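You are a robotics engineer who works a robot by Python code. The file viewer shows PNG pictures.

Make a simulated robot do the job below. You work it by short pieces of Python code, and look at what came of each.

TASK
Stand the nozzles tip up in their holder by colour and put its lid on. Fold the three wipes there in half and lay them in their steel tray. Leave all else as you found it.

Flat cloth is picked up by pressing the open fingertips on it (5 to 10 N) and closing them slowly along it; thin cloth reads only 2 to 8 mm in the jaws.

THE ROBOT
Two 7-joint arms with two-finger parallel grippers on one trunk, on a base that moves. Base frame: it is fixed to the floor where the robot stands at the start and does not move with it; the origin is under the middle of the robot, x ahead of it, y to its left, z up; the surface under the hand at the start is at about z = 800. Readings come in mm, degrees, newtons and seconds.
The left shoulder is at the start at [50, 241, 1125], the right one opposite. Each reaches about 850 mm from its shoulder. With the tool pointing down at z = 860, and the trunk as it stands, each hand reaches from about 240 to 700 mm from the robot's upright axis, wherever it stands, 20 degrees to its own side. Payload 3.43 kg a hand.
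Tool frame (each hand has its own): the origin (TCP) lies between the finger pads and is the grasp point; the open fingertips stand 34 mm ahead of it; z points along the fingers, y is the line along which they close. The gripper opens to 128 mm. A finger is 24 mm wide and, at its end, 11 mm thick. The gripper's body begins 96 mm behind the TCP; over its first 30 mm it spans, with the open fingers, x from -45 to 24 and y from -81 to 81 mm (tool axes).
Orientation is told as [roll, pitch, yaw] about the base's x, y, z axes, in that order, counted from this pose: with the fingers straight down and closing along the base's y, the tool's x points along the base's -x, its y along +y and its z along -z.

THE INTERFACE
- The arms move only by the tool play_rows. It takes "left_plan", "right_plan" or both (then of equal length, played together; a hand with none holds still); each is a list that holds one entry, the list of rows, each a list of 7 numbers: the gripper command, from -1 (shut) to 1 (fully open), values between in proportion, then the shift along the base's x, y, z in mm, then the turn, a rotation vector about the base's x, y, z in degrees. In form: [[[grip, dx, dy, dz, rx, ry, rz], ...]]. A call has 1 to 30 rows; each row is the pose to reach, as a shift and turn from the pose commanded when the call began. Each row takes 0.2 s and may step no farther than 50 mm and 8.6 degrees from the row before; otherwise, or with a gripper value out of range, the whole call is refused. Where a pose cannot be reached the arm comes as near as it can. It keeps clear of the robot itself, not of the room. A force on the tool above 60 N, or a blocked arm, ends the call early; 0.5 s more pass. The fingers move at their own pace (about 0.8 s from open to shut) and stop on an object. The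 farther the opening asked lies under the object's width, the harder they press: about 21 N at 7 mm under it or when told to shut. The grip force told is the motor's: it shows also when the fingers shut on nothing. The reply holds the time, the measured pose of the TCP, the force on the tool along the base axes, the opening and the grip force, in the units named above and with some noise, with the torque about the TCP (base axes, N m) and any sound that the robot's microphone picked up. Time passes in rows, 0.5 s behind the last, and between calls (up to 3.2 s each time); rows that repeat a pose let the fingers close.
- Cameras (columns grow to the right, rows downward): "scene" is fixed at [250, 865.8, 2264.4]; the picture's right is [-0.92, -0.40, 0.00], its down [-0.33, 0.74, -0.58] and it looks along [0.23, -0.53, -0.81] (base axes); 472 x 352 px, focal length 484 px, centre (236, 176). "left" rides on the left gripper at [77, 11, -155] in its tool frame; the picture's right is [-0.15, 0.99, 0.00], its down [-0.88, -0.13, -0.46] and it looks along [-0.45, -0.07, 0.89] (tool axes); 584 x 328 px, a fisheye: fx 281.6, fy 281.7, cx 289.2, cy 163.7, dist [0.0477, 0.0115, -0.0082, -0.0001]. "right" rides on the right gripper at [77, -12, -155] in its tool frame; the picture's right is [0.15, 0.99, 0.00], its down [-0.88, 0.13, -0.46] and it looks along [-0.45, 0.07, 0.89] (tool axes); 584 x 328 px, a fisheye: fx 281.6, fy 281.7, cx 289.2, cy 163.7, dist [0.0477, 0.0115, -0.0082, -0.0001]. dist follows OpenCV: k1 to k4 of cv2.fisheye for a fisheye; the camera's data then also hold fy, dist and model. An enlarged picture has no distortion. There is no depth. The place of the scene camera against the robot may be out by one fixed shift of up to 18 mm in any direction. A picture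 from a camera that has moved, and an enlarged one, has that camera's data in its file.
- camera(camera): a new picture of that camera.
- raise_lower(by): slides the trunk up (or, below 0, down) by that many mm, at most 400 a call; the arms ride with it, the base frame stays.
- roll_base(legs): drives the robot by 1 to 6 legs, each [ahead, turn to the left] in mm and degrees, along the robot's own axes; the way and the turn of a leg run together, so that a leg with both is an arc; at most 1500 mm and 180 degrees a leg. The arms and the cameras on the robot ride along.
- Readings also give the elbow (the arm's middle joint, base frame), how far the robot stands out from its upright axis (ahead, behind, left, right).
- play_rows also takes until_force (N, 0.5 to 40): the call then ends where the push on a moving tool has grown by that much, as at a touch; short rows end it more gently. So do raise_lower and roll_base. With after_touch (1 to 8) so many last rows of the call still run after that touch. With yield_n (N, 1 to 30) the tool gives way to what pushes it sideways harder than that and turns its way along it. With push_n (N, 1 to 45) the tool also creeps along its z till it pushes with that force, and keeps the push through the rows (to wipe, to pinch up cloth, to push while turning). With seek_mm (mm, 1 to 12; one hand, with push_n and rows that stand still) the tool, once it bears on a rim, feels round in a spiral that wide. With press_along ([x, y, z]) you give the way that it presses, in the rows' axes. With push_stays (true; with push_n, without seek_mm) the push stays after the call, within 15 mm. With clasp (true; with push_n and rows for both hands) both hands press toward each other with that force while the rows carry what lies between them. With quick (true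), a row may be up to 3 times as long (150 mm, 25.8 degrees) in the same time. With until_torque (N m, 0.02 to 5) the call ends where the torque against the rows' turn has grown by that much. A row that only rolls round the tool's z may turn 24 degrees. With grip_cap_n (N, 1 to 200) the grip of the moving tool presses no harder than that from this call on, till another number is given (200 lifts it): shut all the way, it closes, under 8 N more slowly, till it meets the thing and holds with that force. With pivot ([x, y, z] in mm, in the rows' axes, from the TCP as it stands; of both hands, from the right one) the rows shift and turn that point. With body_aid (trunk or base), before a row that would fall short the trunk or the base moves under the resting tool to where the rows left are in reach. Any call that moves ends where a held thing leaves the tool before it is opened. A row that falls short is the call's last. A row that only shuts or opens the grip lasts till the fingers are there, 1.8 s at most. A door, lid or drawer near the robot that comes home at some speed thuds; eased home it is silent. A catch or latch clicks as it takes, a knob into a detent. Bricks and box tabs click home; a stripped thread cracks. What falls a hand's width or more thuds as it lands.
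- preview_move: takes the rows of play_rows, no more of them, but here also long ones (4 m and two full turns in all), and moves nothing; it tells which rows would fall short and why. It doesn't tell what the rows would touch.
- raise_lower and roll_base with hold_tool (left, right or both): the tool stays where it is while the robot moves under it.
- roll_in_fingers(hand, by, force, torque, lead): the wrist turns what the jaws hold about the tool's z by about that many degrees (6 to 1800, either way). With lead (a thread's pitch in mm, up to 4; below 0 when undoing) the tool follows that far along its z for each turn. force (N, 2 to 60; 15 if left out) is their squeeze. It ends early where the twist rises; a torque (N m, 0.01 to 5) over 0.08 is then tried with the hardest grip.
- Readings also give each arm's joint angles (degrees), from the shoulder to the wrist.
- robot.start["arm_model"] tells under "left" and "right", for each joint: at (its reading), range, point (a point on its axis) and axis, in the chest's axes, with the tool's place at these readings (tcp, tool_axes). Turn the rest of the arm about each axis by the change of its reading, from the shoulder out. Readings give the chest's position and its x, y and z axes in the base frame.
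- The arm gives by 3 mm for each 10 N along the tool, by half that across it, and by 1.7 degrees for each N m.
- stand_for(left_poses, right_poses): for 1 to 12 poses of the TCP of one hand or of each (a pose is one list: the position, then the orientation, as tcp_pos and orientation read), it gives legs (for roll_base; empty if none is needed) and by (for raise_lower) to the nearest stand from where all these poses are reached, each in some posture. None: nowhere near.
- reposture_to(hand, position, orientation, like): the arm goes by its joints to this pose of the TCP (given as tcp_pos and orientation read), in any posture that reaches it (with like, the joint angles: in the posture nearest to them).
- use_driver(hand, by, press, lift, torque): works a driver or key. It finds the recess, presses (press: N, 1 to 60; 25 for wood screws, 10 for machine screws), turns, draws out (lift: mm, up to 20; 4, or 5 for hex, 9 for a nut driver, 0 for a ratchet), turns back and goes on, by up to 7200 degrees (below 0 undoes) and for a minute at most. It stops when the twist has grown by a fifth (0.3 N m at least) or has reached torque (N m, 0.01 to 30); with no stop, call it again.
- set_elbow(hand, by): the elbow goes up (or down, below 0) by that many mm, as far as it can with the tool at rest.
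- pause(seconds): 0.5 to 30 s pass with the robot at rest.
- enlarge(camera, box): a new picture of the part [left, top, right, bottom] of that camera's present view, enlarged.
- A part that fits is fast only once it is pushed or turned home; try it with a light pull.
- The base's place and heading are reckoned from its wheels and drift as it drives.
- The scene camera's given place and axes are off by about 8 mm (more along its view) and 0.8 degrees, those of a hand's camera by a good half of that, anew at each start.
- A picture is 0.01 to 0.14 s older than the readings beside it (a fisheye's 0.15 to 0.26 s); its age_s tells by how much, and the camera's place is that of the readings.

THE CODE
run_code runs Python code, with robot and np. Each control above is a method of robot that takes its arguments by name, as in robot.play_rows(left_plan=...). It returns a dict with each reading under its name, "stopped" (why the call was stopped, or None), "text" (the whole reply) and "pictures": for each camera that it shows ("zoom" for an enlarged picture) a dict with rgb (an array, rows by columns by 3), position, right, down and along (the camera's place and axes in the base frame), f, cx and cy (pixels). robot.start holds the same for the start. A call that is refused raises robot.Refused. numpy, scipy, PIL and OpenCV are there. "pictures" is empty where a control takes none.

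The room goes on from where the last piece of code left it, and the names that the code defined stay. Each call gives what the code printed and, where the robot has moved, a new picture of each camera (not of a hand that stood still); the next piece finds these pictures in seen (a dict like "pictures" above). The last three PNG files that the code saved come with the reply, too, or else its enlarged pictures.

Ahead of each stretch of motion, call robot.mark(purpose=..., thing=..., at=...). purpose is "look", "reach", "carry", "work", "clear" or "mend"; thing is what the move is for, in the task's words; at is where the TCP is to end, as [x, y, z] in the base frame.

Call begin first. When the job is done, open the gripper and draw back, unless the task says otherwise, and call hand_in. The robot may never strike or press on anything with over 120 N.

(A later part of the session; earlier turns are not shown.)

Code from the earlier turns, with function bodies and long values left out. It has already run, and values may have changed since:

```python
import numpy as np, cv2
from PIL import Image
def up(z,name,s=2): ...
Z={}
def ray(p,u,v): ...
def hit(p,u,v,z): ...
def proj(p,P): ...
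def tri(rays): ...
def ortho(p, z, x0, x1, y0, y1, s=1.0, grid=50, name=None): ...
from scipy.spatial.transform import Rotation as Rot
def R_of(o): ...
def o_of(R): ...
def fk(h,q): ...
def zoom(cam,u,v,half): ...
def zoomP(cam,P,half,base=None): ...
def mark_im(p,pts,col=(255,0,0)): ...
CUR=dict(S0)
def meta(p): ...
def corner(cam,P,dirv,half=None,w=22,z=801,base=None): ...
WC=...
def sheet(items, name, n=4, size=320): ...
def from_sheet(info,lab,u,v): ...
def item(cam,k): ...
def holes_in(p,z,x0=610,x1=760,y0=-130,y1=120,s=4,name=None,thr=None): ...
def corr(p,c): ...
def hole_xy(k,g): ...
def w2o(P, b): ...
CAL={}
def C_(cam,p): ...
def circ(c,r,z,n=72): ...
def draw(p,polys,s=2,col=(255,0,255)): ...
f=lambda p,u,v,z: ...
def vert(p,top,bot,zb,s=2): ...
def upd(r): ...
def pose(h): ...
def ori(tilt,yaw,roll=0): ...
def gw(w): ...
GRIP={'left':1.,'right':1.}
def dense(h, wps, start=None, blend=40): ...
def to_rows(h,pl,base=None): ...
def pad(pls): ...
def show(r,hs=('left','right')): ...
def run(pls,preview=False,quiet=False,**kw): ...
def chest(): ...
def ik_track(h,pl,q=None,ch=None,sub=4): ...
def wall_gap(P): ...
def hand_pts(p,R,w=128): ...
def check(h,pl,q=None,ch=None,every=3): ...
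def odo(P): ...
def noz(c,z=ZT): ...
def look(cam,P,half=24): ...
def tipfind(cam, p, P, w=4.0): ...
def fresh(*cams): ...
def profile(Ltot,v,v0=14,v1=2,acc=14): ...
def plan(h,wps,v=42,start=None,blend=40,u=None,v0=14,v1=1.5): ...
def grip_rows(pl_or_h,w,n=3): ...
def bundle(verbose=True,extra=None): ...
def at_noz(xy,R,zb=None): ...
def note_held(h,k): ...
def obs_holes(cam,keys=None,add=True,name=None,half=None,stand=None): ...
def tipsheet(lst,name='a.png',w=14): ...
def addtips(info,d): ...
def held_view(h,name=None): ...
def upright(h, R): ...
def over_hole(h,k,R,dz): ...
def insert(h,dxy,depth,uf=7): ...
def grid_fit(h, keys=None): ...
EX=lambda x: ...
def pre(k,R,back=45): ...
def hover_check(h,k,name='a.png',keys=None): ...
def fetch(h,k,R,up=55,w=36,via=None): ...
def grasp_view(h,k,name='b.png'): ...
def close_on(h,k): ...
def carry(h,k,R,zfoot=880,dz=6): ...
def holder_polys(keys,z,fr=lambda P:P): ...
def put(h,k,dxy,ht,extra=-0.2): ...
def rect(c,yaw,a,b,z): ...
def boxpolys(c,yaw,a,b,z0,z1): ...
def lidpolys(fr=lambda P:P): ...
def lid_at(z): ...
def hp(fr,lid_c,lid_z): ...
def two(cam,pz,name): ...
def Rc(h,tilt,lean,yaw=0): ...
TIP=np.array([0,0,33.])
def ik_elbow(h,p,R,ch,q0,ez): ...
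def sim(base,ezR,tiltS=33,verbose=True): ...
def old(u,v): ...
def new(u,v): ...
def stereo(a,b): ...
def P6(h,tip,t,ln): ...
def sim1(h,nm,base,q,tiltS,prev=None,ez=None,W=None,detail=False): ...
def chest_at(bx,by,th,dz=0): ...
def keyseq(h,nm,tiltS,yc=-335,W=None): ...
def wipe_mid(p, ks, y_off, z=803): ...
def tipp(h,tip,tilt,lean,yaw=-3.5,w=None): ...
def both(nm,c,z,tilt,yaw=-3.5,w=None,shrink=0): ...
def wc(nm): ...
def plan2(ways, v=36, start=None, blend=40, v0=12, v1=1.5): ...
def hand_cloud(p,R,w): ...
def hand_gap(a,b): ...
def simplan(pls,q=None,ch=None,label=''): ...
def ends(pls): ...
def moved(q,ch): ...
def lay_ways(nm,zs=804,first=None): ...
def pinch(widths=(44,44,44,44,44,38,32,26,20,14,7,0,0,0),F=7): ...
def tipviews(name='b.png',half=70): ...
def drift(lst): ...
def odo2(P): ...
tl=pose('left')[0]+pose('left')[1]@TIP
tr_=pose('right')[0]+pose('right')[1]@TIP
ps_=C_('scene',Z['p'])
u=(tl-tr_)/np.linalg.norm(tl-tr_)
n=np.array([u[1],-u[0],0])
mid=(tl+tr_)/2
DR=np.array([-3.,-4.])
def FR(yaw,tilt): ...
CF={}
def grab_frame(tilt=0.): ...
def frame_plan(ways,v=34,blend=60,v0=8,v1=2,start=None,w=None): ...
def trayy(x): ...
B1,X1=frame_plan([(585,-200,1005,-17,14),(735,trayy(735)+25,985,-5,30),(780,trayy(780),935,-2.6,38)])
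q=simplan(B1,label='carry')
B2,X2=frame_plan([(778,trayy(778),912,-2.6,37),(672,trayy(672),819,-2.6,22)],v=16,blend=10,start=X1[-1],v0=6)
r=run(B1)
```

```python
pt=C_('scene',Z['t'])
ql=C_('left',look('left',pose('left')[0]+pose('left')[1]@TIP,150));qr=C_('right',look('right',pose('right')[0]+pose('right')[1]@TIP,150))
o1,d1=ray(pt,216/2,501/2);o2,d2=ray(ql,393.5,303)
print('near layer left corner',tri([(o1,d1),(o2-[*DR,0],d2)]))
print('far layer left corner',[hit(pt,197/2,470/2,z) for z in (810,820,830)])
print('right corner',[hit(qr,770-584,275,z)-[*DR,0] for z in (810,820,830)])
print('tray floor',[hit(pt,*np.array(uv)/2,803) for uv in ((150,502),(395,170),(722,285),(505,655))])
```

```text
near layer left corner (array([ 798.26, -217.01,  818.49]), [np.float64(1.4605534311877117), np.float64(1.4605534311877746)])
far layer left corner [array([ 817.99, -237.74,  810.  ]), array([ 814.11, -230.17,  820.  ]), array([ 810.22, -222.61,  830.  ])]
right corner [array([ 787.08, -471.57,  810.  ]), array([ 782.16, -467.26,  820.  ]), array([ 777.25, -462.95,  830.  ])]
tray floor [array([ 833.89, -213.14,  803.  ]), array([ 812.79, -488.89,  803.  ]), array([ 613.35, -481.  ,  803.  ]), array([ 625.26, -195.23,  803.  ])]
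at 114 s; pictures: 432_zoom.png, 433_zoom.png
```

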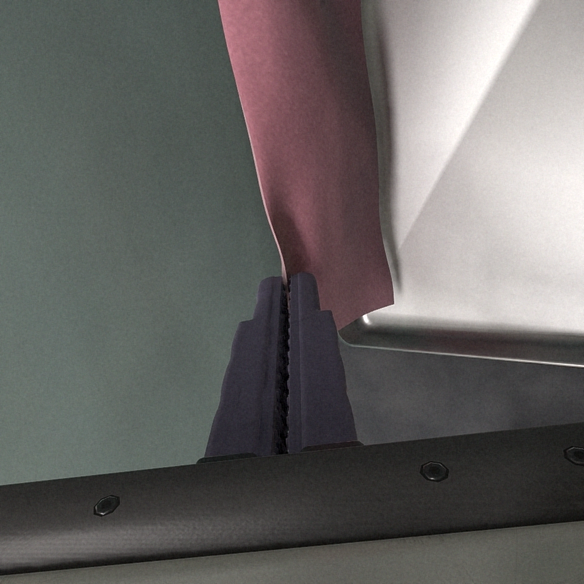

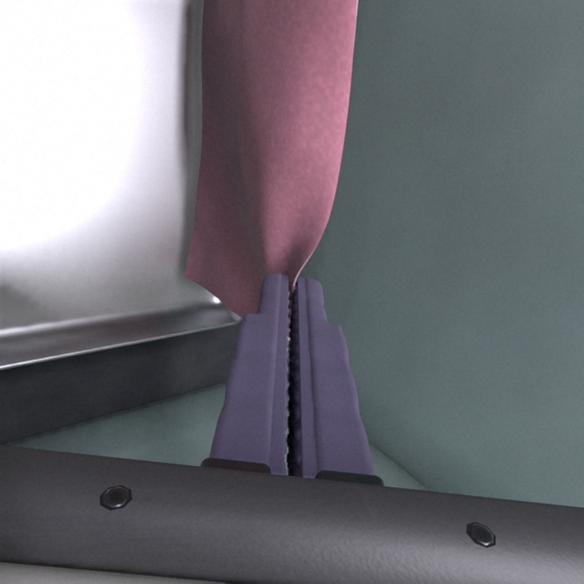

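```python
B2,X2=frame_plan([(776,trayy(776),919,-2.6,37),(750,trayy(750),906,-2.6,34),(668,trayy(668),819,-2.6,22)],v=15,blend=8,v0=7)
simplan(B2,label='lay')
r=run(B2);CF['now']=X2[-1]
fresh('scene','left','right')
Z['t']=up(robot.enlarge(camera='scene',box=[196,76,306,170]),'a.png');tipviews(half=160)
```

```text
lay left 14 rows err 0.2 elbow gap 614 (row 0) end [ 568.  119. 1094.] hand gap 264 qmin [  84.   16.  -93.   72. -122.   70.   -8.] qmax [  93.   17.  -93.   82. -117.   72.    1.]
lay right 14 rows err 0.2 elbow gap 30 (row 13) end [ 263. -458. 1103.] hand gap 73 qmin [ 86.   8. -94.  31. -93.  54. -92.] qmax [ 90.  22. -87.  57. -90.  61. -79.]
    hands apart 38
stopped: None | t 116.6
  left [660.4, -236.7, 849.8] [-22.4, 12.0, 81.8] F [2.4, -0.7, 0.7] w 2.6 gf 20.8 elbow [568.0, 120.0, 1097.0] q [84.0, 17.4, -93.5, 81.6, -117.2, 70.9, 1.1]
  right [651.9, -436.8, 848.2] [22.6, 1.2, -92.2] F [-1.1, 0.1, 1.2] w 2.6 gf 20.9 elbow [264.0, -457.0, 1104.0] q [85.3, 21.8, -94.0, 56.4, -93.4, 60.3, -79.0]
    left joints allow a turn about the tool's z of: [180.0, -200.0]
    right joints allow a turn about the tool's z of: [250.0, -90.0]
    robot x, y, heading: [113.2, -0.5, -27.1]
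    chest position: [112.5, 0.7, 1129.5]
at 117 s; pictures: scene, right, left, a.png, b.png
```

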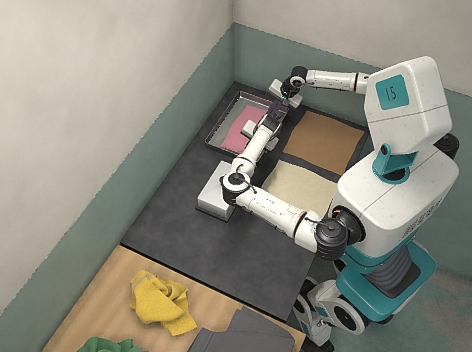

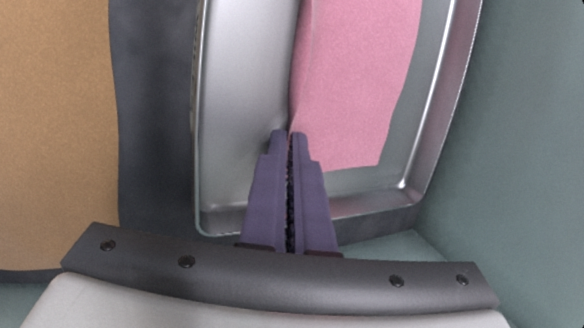

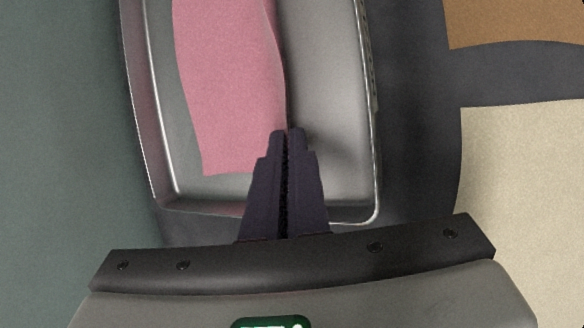

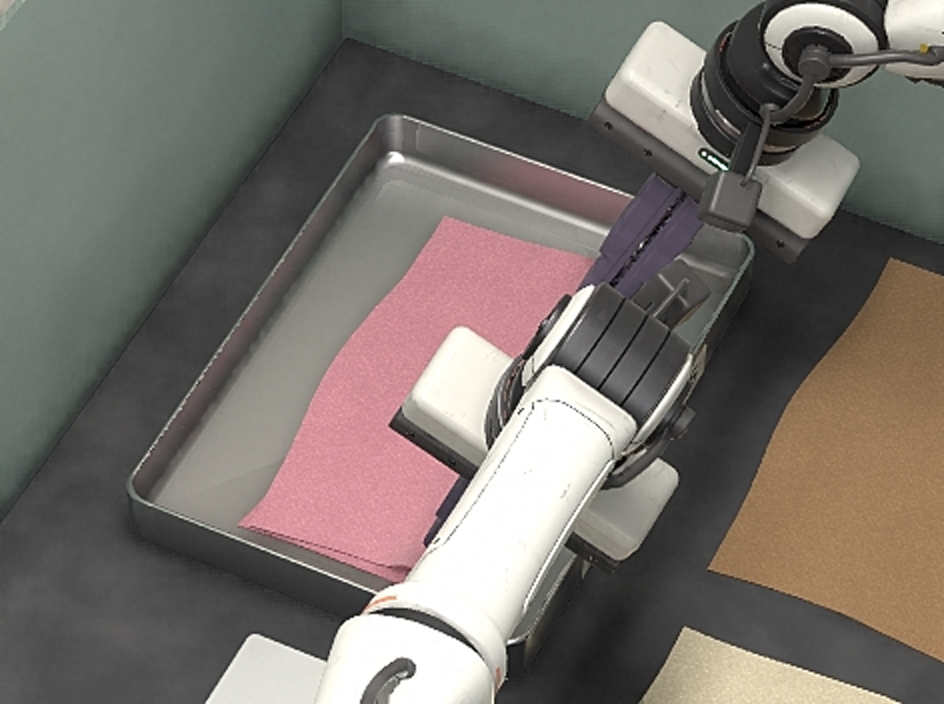

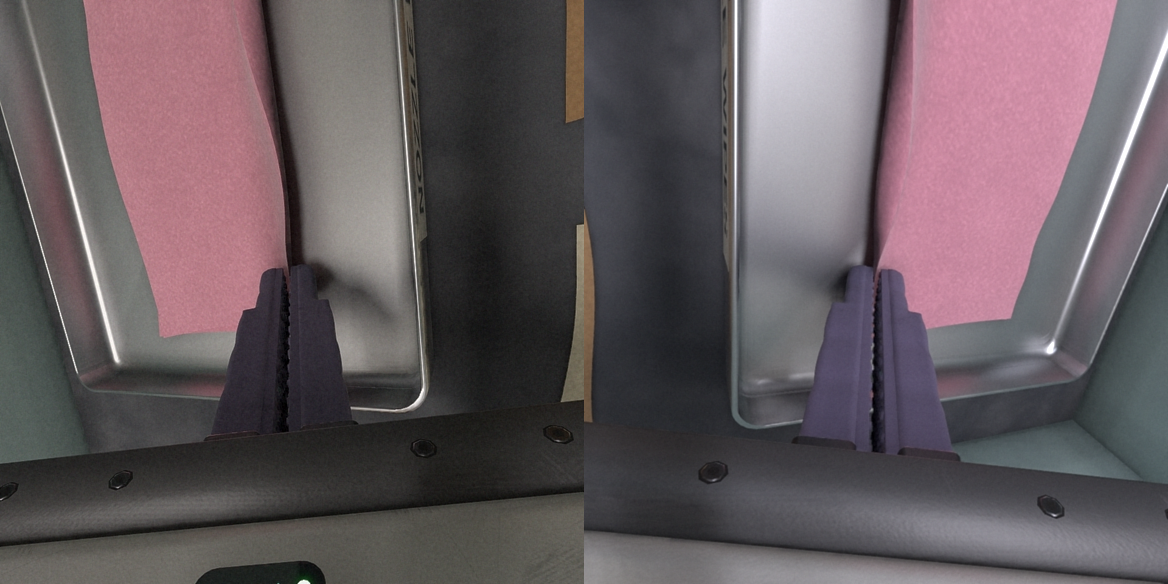

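```python
x=CF['now']
op,_=frame_plan([x+[-1,0,3,0,0]],w=27);op={h:[p[-1]]*2 for h,p in op.items()}
B3,X3=frame_plan([x+[-14,0,38,0,-1],x+[-12,12,105,-2,-6]],v=30,blend=20,start=x+[-1,0,3,0,0],w=27,v0=9)
B3={h:op[h]+B3[h] for h in op}
simplan(B3,label='clear')
robot.mark(purpose='clear',thing='pink wipe',at=[float(a) for a in B3['left'][-1][0]])
r=run(B3);CF['now']=X3[-1]
fresh('scene','left','right')
Z['t']=up(robot.enlarge(camera='scene',box=[196,76,306,170]),'a.png');tipviews(half=160)
cc_=wc('cream')+DR
A1=plan2([both('cream',cc_+[45,-20],900,4,-6,44),both('cream',cc_,850,0,w=44),both('cream',cc_,807,0,w=44)],v=44)
q=simplan(A1,label='cream approach')
A2=plan2([both('cream',cc_+[10,0],890,0),both('cream',cc_+[70,-15],985,5),both('cream',(640,-215),1020,18,-8),both('cream',(735,-318),990,30,-5),both('cream',(780,-345),940,38,-2.6)],start=ends(A1),v=32)
simplan(A2,q,label='cream carry');
```

```text
clear left 10 rows err 0.3 elbow gap 620 (row 0) end [ 572.  131. 1146.] hand gap 264 qmin [  84.   17.  -93.   81. -117.   71.   -8.] qmax [  93.   20.  -85.   84. -102.   81.    2.]
clear right 10 rows err 0.2 elbow gap 21 (row 4) end [ 273. -447. 1161.] hand gap 73 qmin [ 86.  19. -94.  55. -93.  61. -78.] qmax [ 96.  24. -92.  61. -88.  77. -76.]
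    hands apart 38
stopped: None | t 119.1
  left [655.1, -225.4, 956.4] [-16.8, 12.6, 81.0] F [0.2, 0.0, 0.1] w 27.5 gf 0.1 elbow [572.0, 132.0, 1145.0] q [92.7, 19.8, -85.2, 81.6, -102.9, 81.0, -7.5]
  right [638.6, -424.8, 954.6] [16.8, 1.6, -95.0] F [-0.8, -0.2, 0.0] w 27.5 gf 0.0 elbow [271.0, -449.0, 1160.0] q [95.9, 19.7, -91.4, 55.2, -88.2, 77.0, -76.2]
    left joints allow a turn about the tool's z of: [160.0, -180.0]
    right joints allow a turn about the tool's z of: [250.0, -90.0]
    robot x, y, heading: [113.2, -0.5, -27.1]
    chest position: [112.5, 0.7, 1129.5]
cream approach left 13 rows err 0.2 elbow gap 642 (row 0) end [ 547.  318. 1082.] hand gap 285 qmin [  76.   21.  -91.   85. -110.   76.   -6.] qmax [ 93.  55. -82. 142. -93.  85.  22.]
cream approach right 13 rows err 0.2 elbow gap 12 (row 4) end [ 257. -465. 1129.] hand gap 93 qmin [  91.   21. -101.   59.  -93.   77.  -74.] qmax [ 99.  27. -92. 111. -85.  85. -27.]
    hands apart 38
cream carry left 22 rows err 0.3 elbow gap 616 (row 21) end [ 568.  115. 1142.] hand gap 266 qmin [  78.   17.  -91.   72. -123.   72.  -13.] qmax [100.  55. -75. 142. -80.  93.  22.]
cream carry right 22 rows err 0.3 elbow gap 22 (row 0) end [ 313. -396. 1136.] hand gap 75 qmin [  91.    7. -100.   30.  -92.   55.  -93.] qmax [106.  24. -85. 110. -78.  92. -27.]
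    hands apart 38
at 119 s; pictures: scene, right, left, a.png, b.png
```

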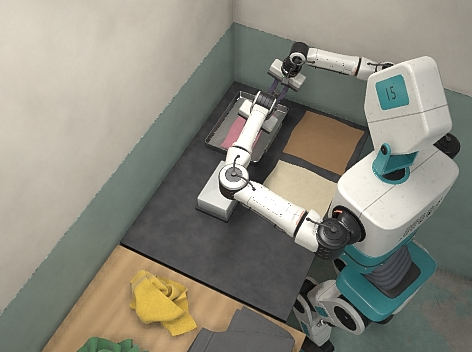

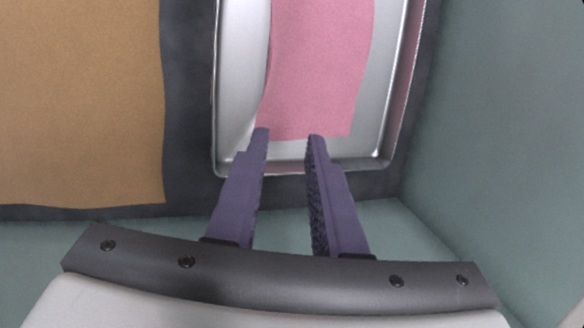

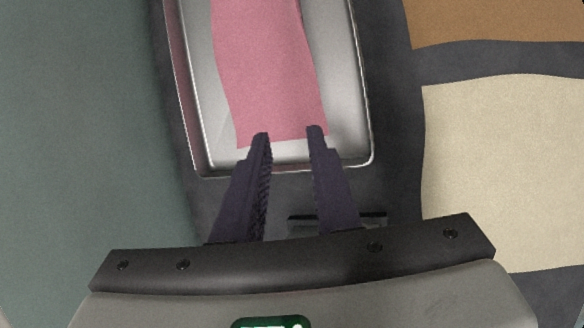

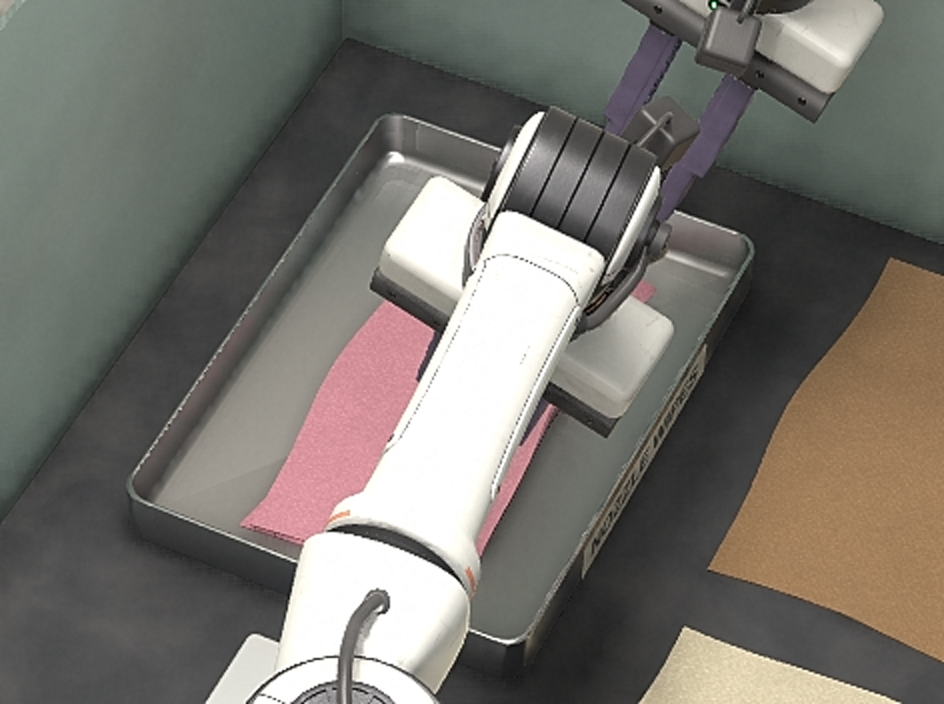

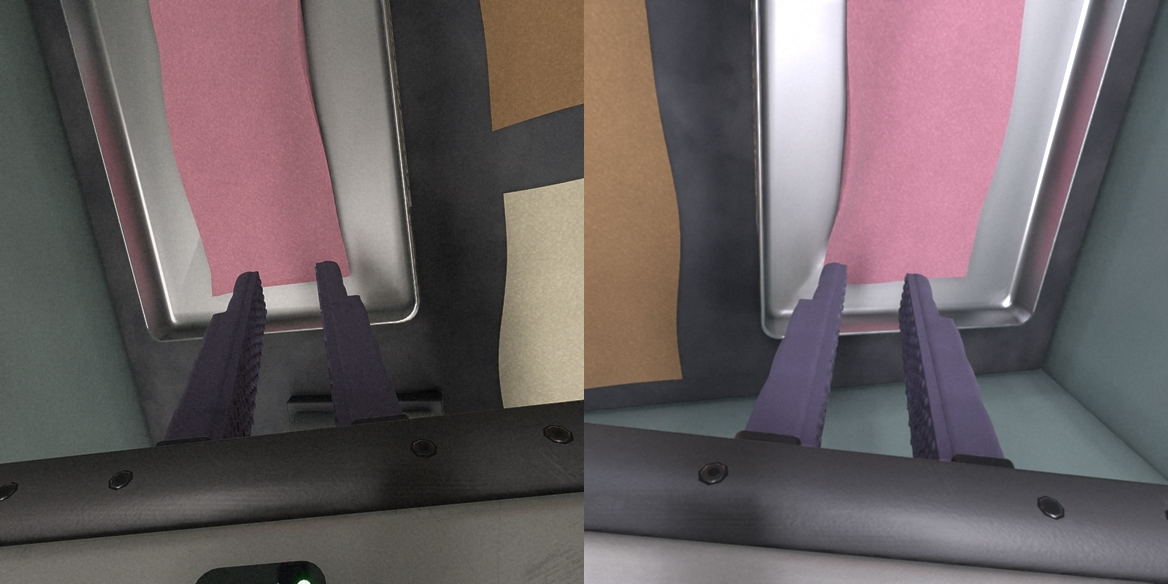

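```python
robot.mark(purpose='reach',thing='cream wipe',at=[float(cc_[0]),float(cc_[1]+97),836.])
r=upd(robot.roll_base(legs=[[-95,0]]));show(r)
fresh('scene','left','right')
D=drift([('right','bFR'),('right','bNR'),('left','cFR'),('left','cNR'),('left','bFL'),('left','bNL'),('left','cFL')])
Z['t']=up(robot.enlarge(camera='scene',box=[196,76,306,170]),'a.png')
```

```text
stopped: None | t 120.4
  left [571.2, -181.7, 956.8] [-16.6, 12.6, 81.0] F [2.3, -1.6, 1.6] w 27.5 gf 0.1 elbow [488.0, 175.0, 1145.0] q [92.7, 19.8, -85.2, 81.4, -102.7, 81.1, -7.7]
  right [554.1, -381.6, 955.0] [16.8, 1.6, -95.1] F [-2.2, 0.5, 0.5] w 27.5 gf 0.0 elbow [187.0, -406.0, 1160.0] q [95.9, 19.7, -91.4, 55.2, -88.2, 77.0, -76.2]
    robot x, y, heading: [27.9, 44.1, -27.6]
    chest position: [28.1, 44.2, 1129.5]
right bFR [ 10.9 -17.9]
right bNR [-8.3 -3.1]
left cFR [-2.7 -4.3]
left cNR [-3.5 -2.5]
left bFL [-2.9 -4.7]
left bNL [-3.9 -2.7]
left cFL [-5.9  9.9]
at 120 s; pictures: scene, right, left, a.png
```

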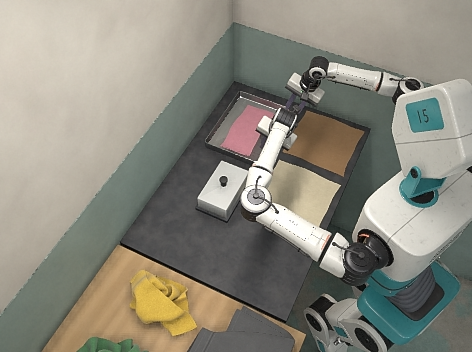

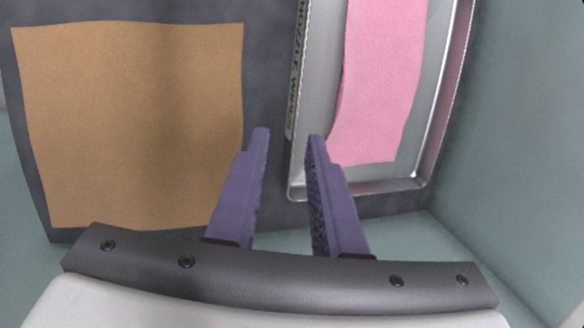

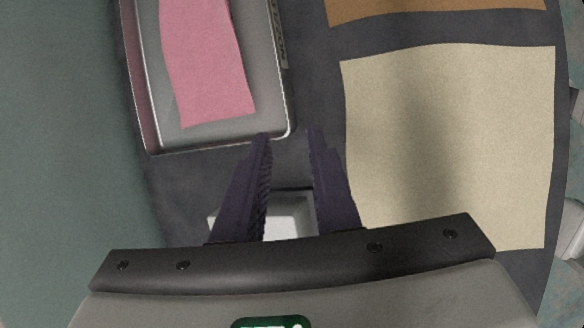

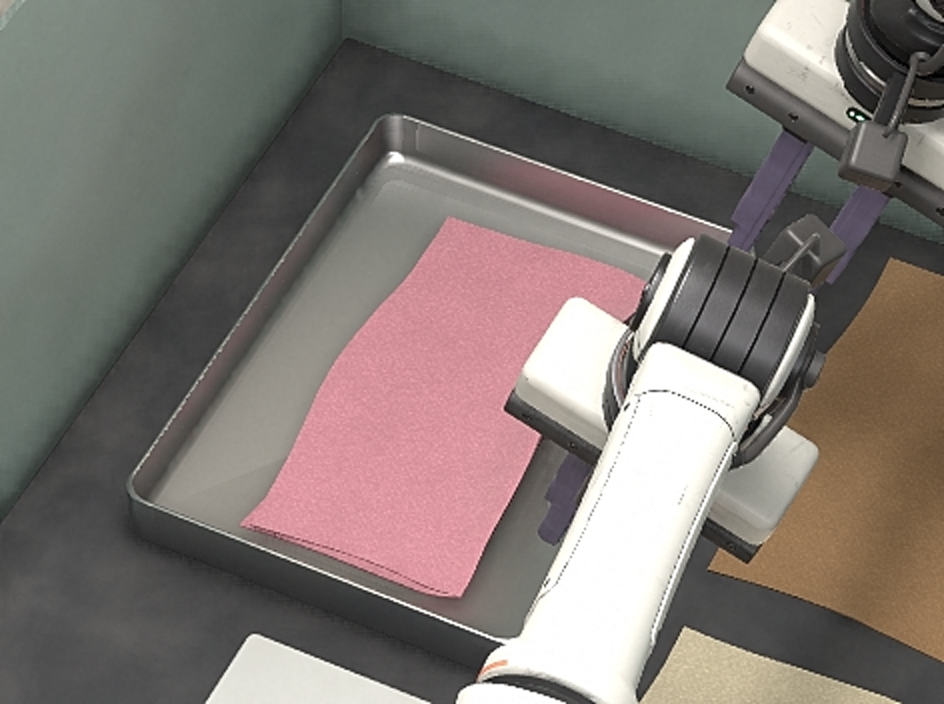

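```python
DR=np.array([-2.8,-3.3]);cc_=wc('cream')+DR
A1=plan2([both('cream',cc_+[25,-25],885,3,-4,38),both('cream',cc_,845,0,w=38),both('cream',cc_,808,0,w=38)],v=42)
q=simplan(A1,label='cream approach');run(A1,preview=True)
print([(p+R@TIP).round() for p,R,g in A1['left']])
```

```text
cream approach left 11 rows err 0.3 elbow gap 682 (row 0) end [ 473.  337. 1085.] hand gap 325 qmin [  78.   21.  -88.   84. -102.   75.   -7.] qmax [ 92.  50. -83. 123. -95.  83.   7.]
cream approach right 11 rows err 0.3 elbow gap 69 (row 3) end [ 190. -403. 1124.] hand gap 133 qmin [ 89.  19. -99.  58. -89.  78. -74.] qmax [ 96.  22. -92.  89. -86.  85. -45.]
    hands apart 38
11 rows: every row is in reach
[array([ 572., -181.,  923.]), array([ 557., -163.,  918.]), array([ 534., -134.,  910.]), array([ 509., -104.,  901.]), array([484., -74., 893.]), array([461., -46., 879.]), array([442., -27., 852.]), array([437., -22., 830.]), array([436., -22., 815.]), array([436., -22., 809.]), array([436., -22., 808.])]
at 120 s; pictures: scene
```

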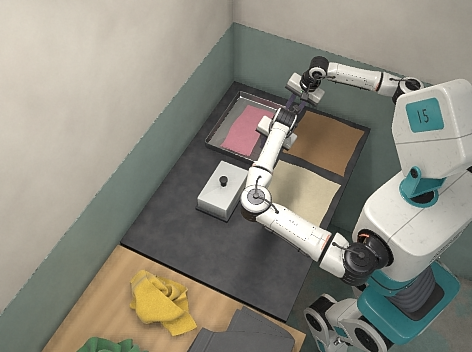

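```python
r=run(A1)
robot.mark(purpose='work',thing='pinch the cream wipe on its middle line',at=[float(a) for a in A1['left'][-1][0]])
def pinch2(w=38,n=5,F=7,cap=16):
    pls={h:[(*pose(h),gw(x)) for x in [w]*n+[0,0,0]] for h in ('left','right')}
    r=run(pls,push_n=F,press_along=[0,0,-1],grip_cap_n=cap)
    for h in pls: p,R=pose(h);print(h,'tip',p+R@TIP)
    return r
if r['stopped'] is None: r=pinch2()
fresh('scene','left','right');tipviews();Z['p']=up(robot.enlarge(camera='scene',box=[230,140,360,250]),'a.png')
```

```text
stopped: None | t 122.9
  left [436.7, -14.4, 840.0] [0.1, 13.1, 86.4] F [2.2, 0.2, 1.7] w 39.0 gf 0.1 elbow [473.0, 338.0, 1084.0] q [77.6, 49.8, -87.9, 122.4, -102.2, 75.0, 6.5]
  right [424.3, -216.3, 840.6] [0.3, 1.0, -93.5] F [-0.3, 0.7, 1.1] w 36.5 gf 0.1 elbow [189.0, -404.0, 1121.0] q [88.8, 19.2, -98.0, 88.5, -90.4, 80.7, -44.5]
    left joints allow a turn about the tool's z of: [180.0, -170.0]
    right joints allow a turn about the tool's z of: [210.0, -120.0]
    robot x, y, heading: [27.5, 44.3, -27.6]
    chest position: [28.0, 44.2, 1129.5]
stopped: None | t 126.1
  left [435.0, -14.8, 837.5] [-0.2, 13.0, 86.4] F [0.5, -1.5, 7.9] w 1.9 gf 20.6 elbow [473.0, 336.0, 1082.0] q [77.2, 49.5, -88.1, 122.5, -103.0, 75.0, 7.1]
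  right [424.4, -215.3, 835.6] [0.0, 1.1, -93.2] F [-1.8, 0.1, 6.0] w 9.0 gf 14.4 elbow [191.0, -403.0, 1117.0] q [88.2, 18.8, -98.1, 87.7, -90.6, 80.5, -45.1]
    left joints allow a turn about the tool's z of: [180.0, -170.0]
    right joints allow a turn about the tool's z of: [210.0, -120.0]
    robot x, y, heading: [27.5, 44.3, -27.6]
    chest position: [27.1, 44.5, 1129.6]
left tip [434.65 -22.22 805.35]
right tip [ 424.44 -214.67  802.61]
at 126 s; pictures: scene, right, left, b.png, a.png
```

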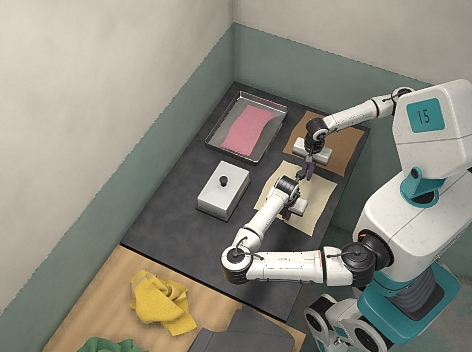

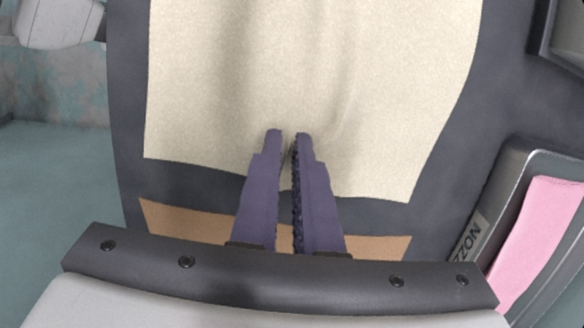

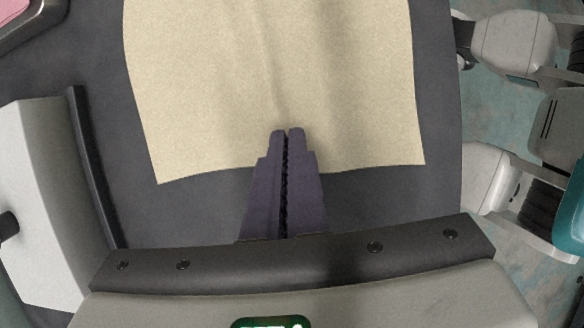

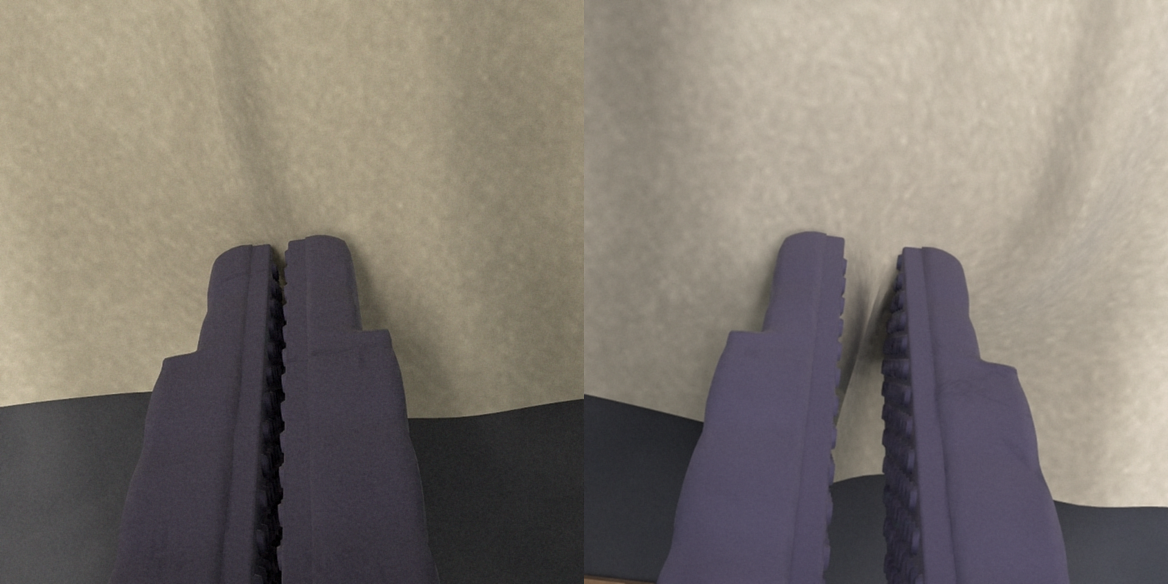

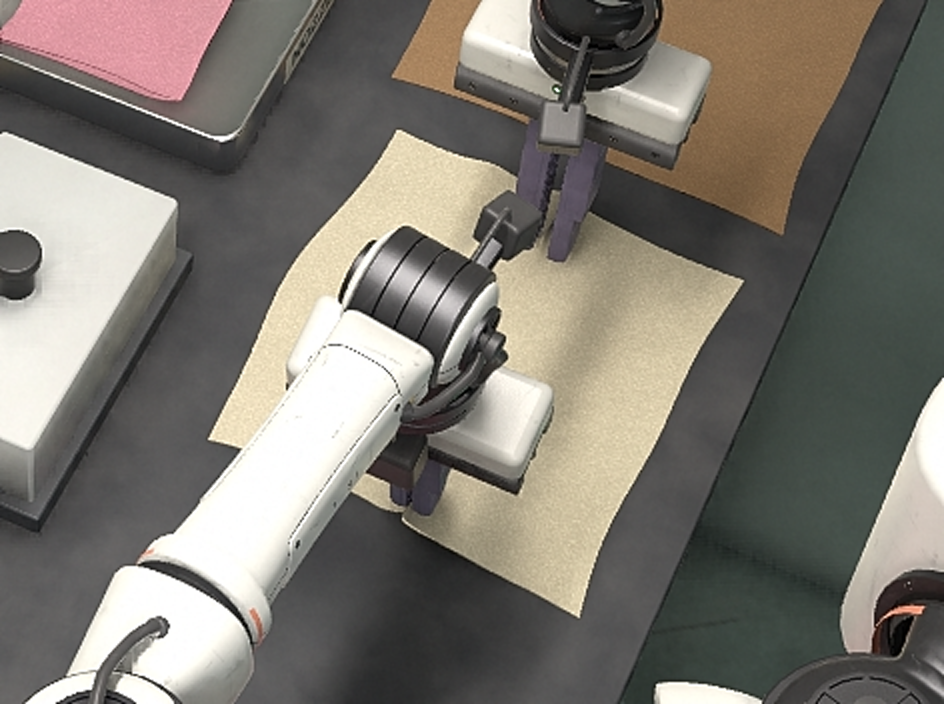

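```python
pz=C_('scene',Z['p'])
for k,uv in (('cFL',(208,439)),('cFR',(397,130)),('cNL',(581,617)),('cNR',(743,281))):
    print(k,(hit(pz,uv[0]/2,uv[1]/2,803)-CAL['P'][k]).round(1))
a=look('scene',[437,-15,808],14);b=look('scene',[427,-215,808],14)
Image.fromarray(np.hstack([cv2.resize(x['rgb'],None,fx=1.4,fy=1.4,interpolation=cv2.INTER_CUBIC) for x in (a,b)])).save('a.png')
ortho(C_('left',CUR['left']),803,290,590,-200,50,3,name='b.png');ortho(C_('right',CUR['right']),803,290,590,-300,-50,3,name='c.png');
```

```text
cFL [-9.7 -5.3 -0. ]
cFR [-15.2  -3.4  -0. ]
cNL [14.7 -0.5 -0. ]
cNR [14.2  0.5 -0. ]
at 126 s; pictures: a.png, b.png, c.png
```

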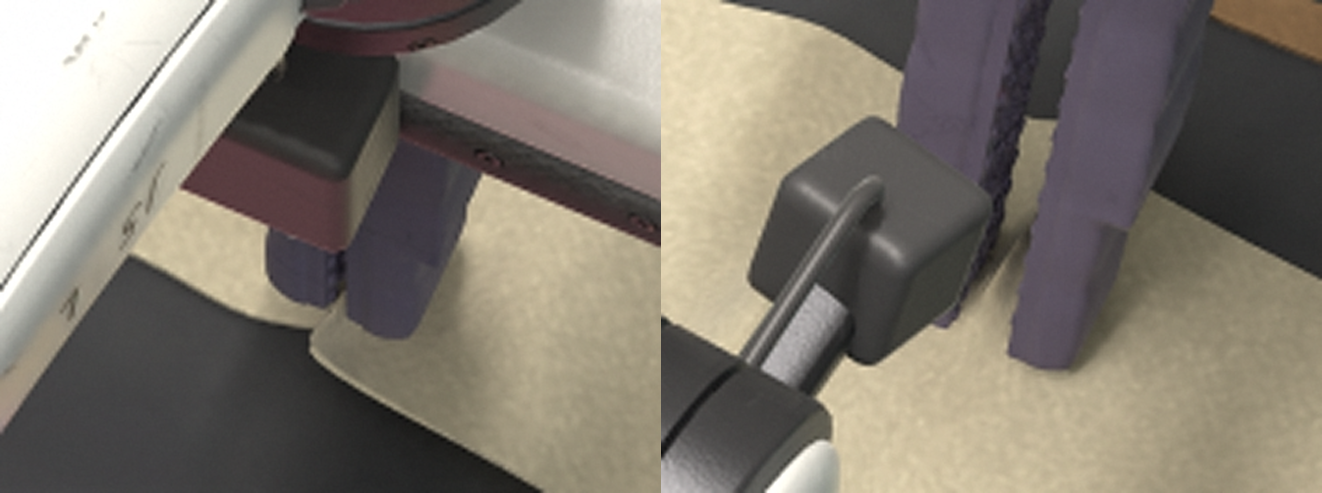

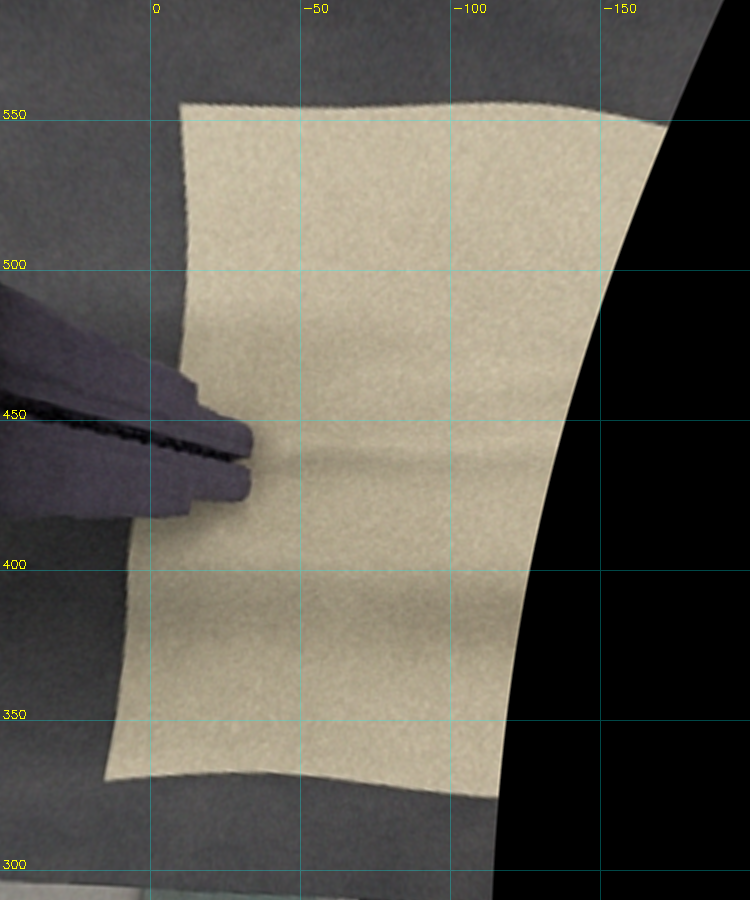

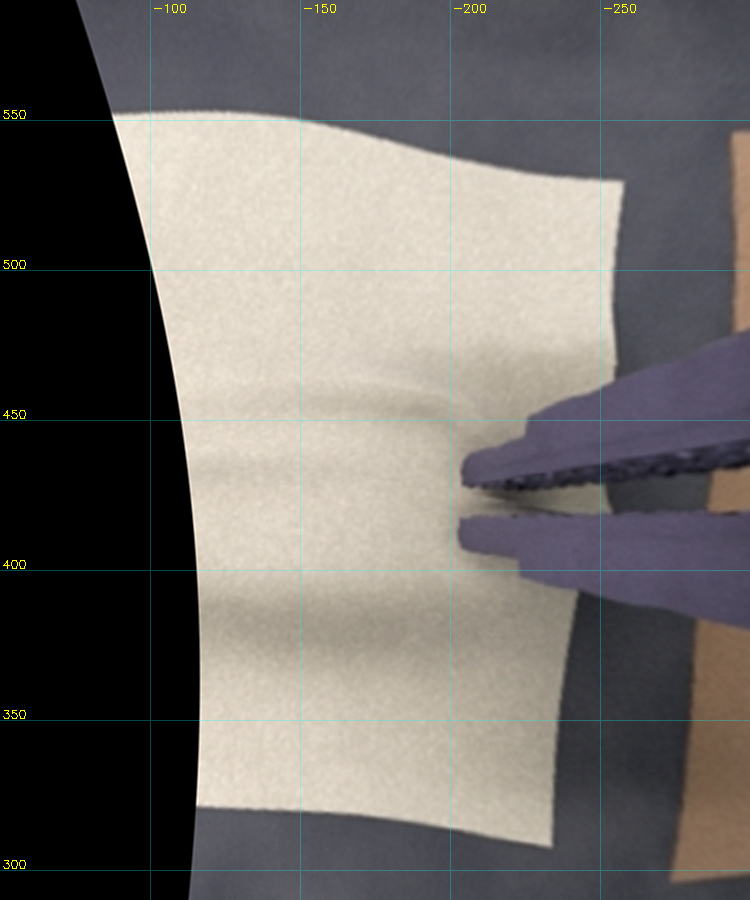

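```python
pls={h:[(pose(h)[0]+[0,0,dz],pose(h)[1],-1.) for dz in (0,0.7,1.4,2.0,2.0)] for h in ('left','right')}
r=run(pls,grip_cap_n=200)
fresh('scene','left','right');tipviews();Z['p']=up(robot.enlarge(camera='scene',box=[230,140,360,250]),'a.png')
```

```text
stopped: None | t 127.5
  left [435.9, -14.4, 837.6] [-0.1, 13.1, 86.4] F [-0.8, -1.1, 1.8] w 1.9 gf 21.0 elbow [473.0, 337.0, 1082.0] q [77.2, 49.6, -88.0, 122.4, -102.8, 74.9, 6.8]
  right [424.1, -215.6, 835.7] [0.1, 1.2, -93.2] F [0.1, 1.8, 2.5] w 8.6 gf 14.1 elbow [190.0, -404.0, 1117.0] q [88.2, 19.1, -98.1, 88.1, -90.5, 80.4, -45.1]
    left joints allow a turn about the tool's z of: [180.0, -170.0]
    right joints allow a turn about the tool's z of: [210.0, -120.0]
    robot x, y, heading: [27.5, 44.3, -27.6]
    chest position: [27.7, 44.4, 1129.5]
at 128 s; pictures: scene, b.png, a.png
```

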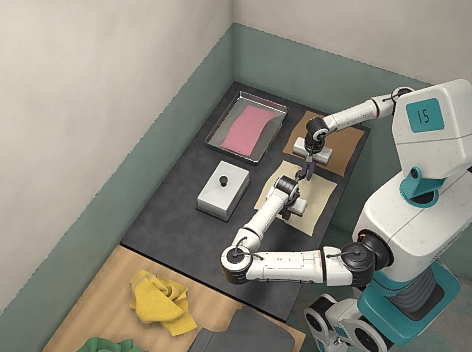

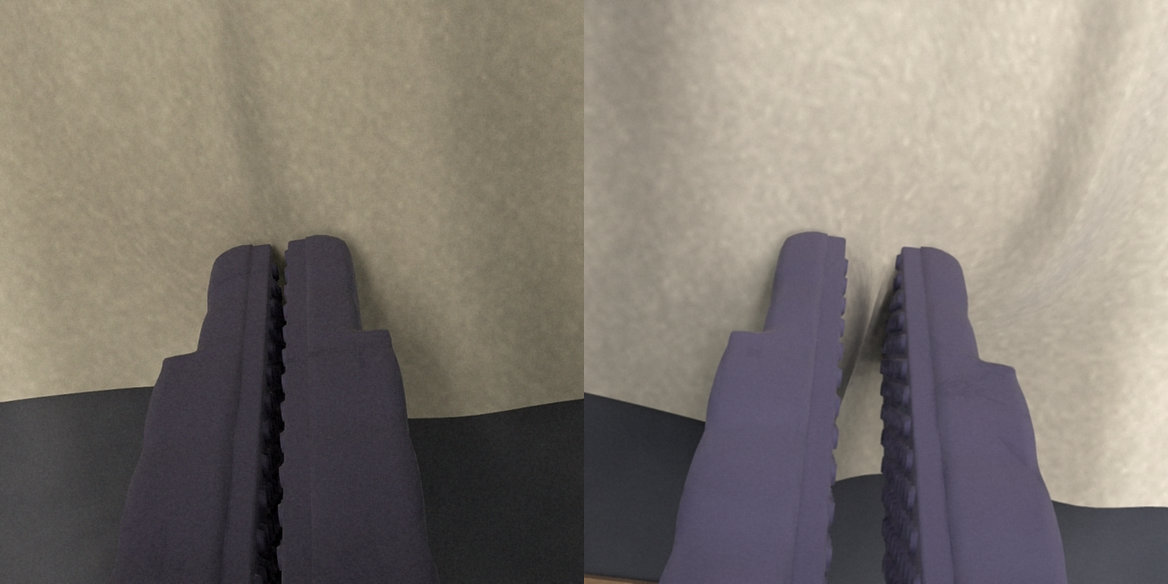

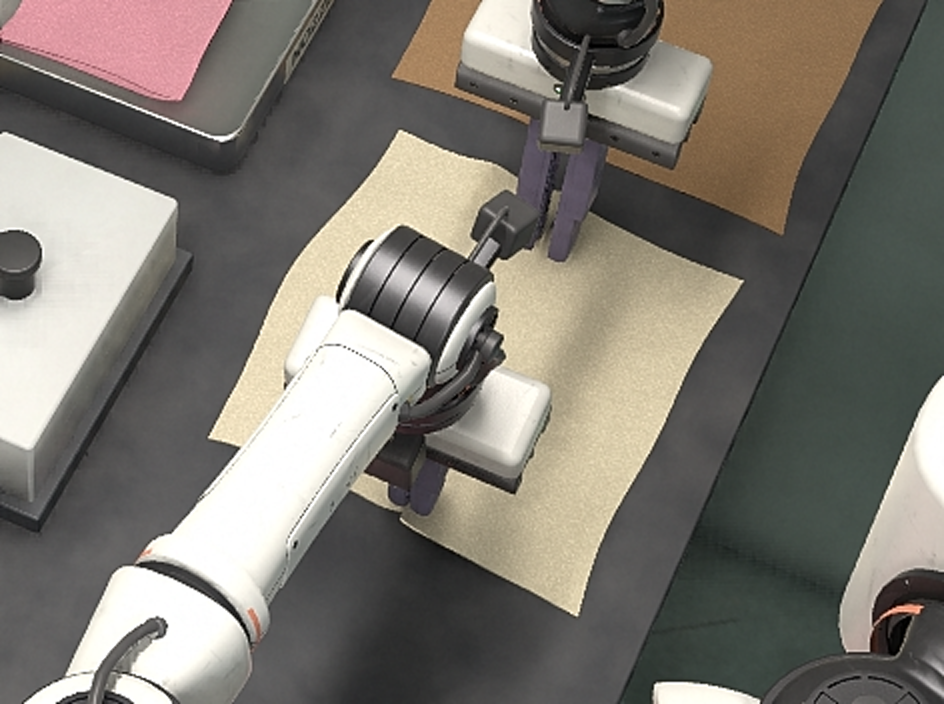

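```python
robot.mark(purpose='carry',thing='cream wipe, folded, to the steel tray',at=[660,-237,856])
up_={h:(pose(h)[0]+[0,0,30],pose(h)[1],None) for h in ('left','right')}
r=run(plan2([up_],v=7,v0=3,v1=3))
fresh('scene','left','right');tipviews();Z['p']=up(robot.enlarge(camera='scene',box=[230,140,360,250]),'a.png')
```

```text
stopped: None | t 129.0
  left [436.9, -14.2, 866.3] [-0.1, 13.0, 86.4] F [0.8, 1.7, -0.5] w 1.6 gf 21.2 elbow [474.0, 338.0, 1094.0] q [80.0, 49.9, -85.5, 123.3, -98.7, 78.0, 7.0]
  right [424.8, -216.5, 864.3] [0.0, 1.1, -93.2] F [-0.8, 2.2, -0.3] w 2.9 gf 2.4 elbow [189.0, -405.0, 1131.0] q [90.8, 19.4, -96.3, 88.6, -88.3, 83.2, -45.0]
    left joints allow a turn about the tool's z of: [180.0, -160.0]
    right joints allow a turn about the tool's z of: [220.0, -120.0]
    robot x, y, heading: [27.5, 44.3, -27.6]
    chest position: [28.0, 44.2, 1129.5]
at 129 s; pictures: scene, right, left, b.png, a.png
```

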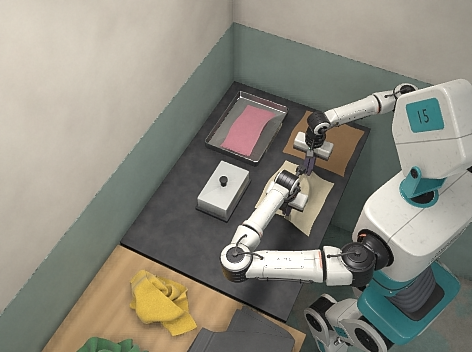

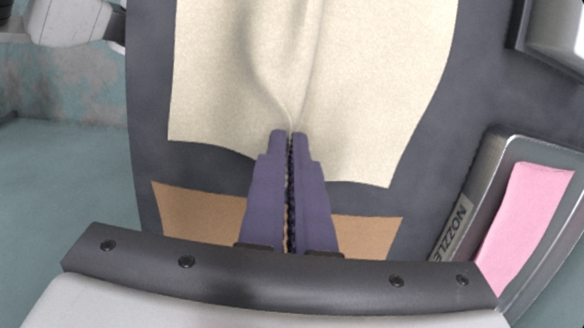

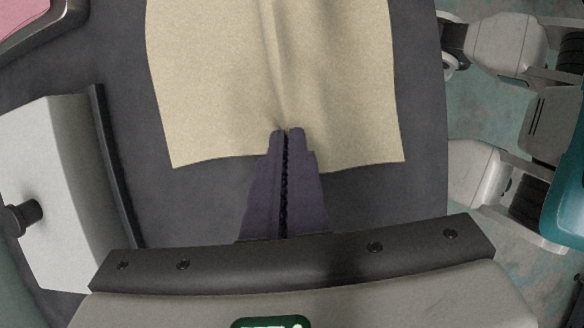

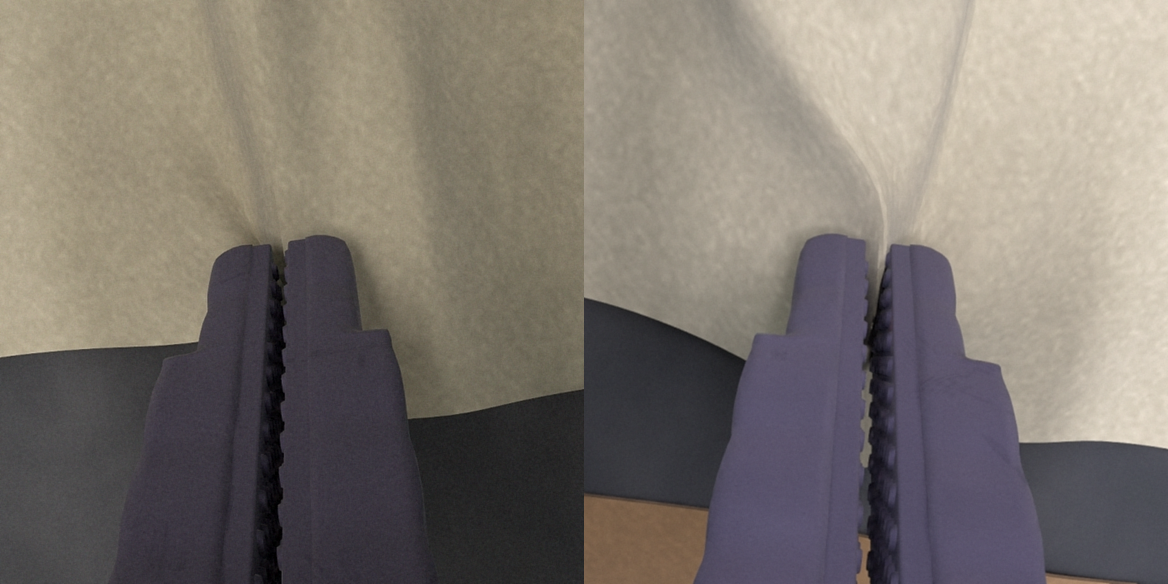

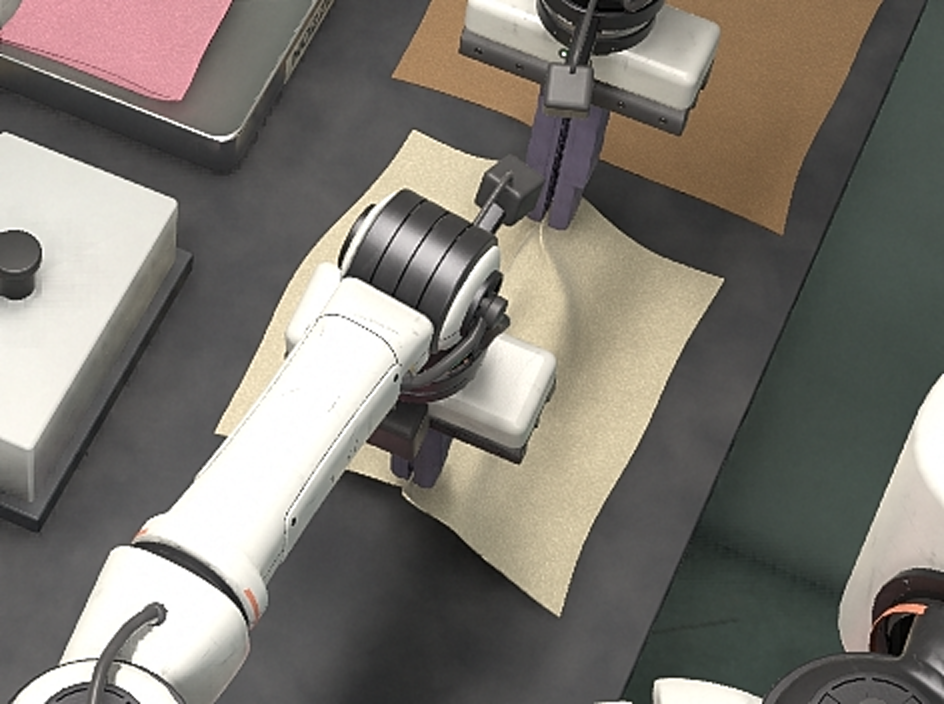

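```python
r=run({'right':grip_rows('right',0,2)},grip_cap_n=200)
print(r['left_width'],r['left_finger_force'])
```

```text
stopped: None | t 129.6
  right [424.9, -216.3, 864.1] [0.0, 1.1, -93.2] F [-0.8, 2.1, -0.4] w 2.9 gf 3.2 elbow [189.0, -405.0, 1131.0] q [90.8, 19.4, -96.3, 88.6, -88.3, 83.2, -45.1]
    right joints allow a turn about the tool's z of: [220.0, -120.0]
    robot x, y, heading: [27.5, 44.3, -27.6]
    chest position: [28.0, 44.2, 1129.5]
1.6 21.2
at 130 s; pictures: scene
```

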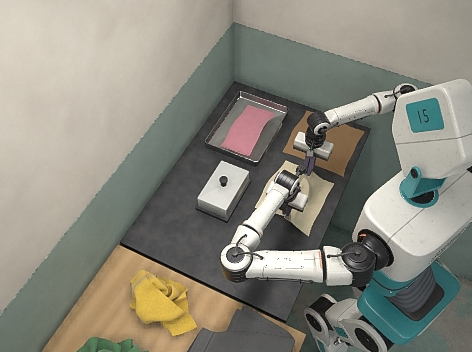

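```python
r=run({'right':grip_rows('right',0,3)},grip_cap_n=20)
fresh('right','left');tipviews()
```

```text
stopped: None | t 130.3
  right [424.9, -216.3, 864.0] [0.0, 1.1, -93.2] F [-0.8, 2.0, -0.4] w 2.9 gf 2.0 elbow [189.0, -405.0, 1131.0] q [90.7, 19.4, -96.3, 88.6, -88.3, 83.2, -45.1]
    right joints allow a turn about the tool's z of: [220.0, -120.0]
    robot x, y, heading: [27.5, 44.3, -27.6]
    chest position: [28.0, 44.2, 1129.5]
at 130 s; pictures: scene, b.png
```

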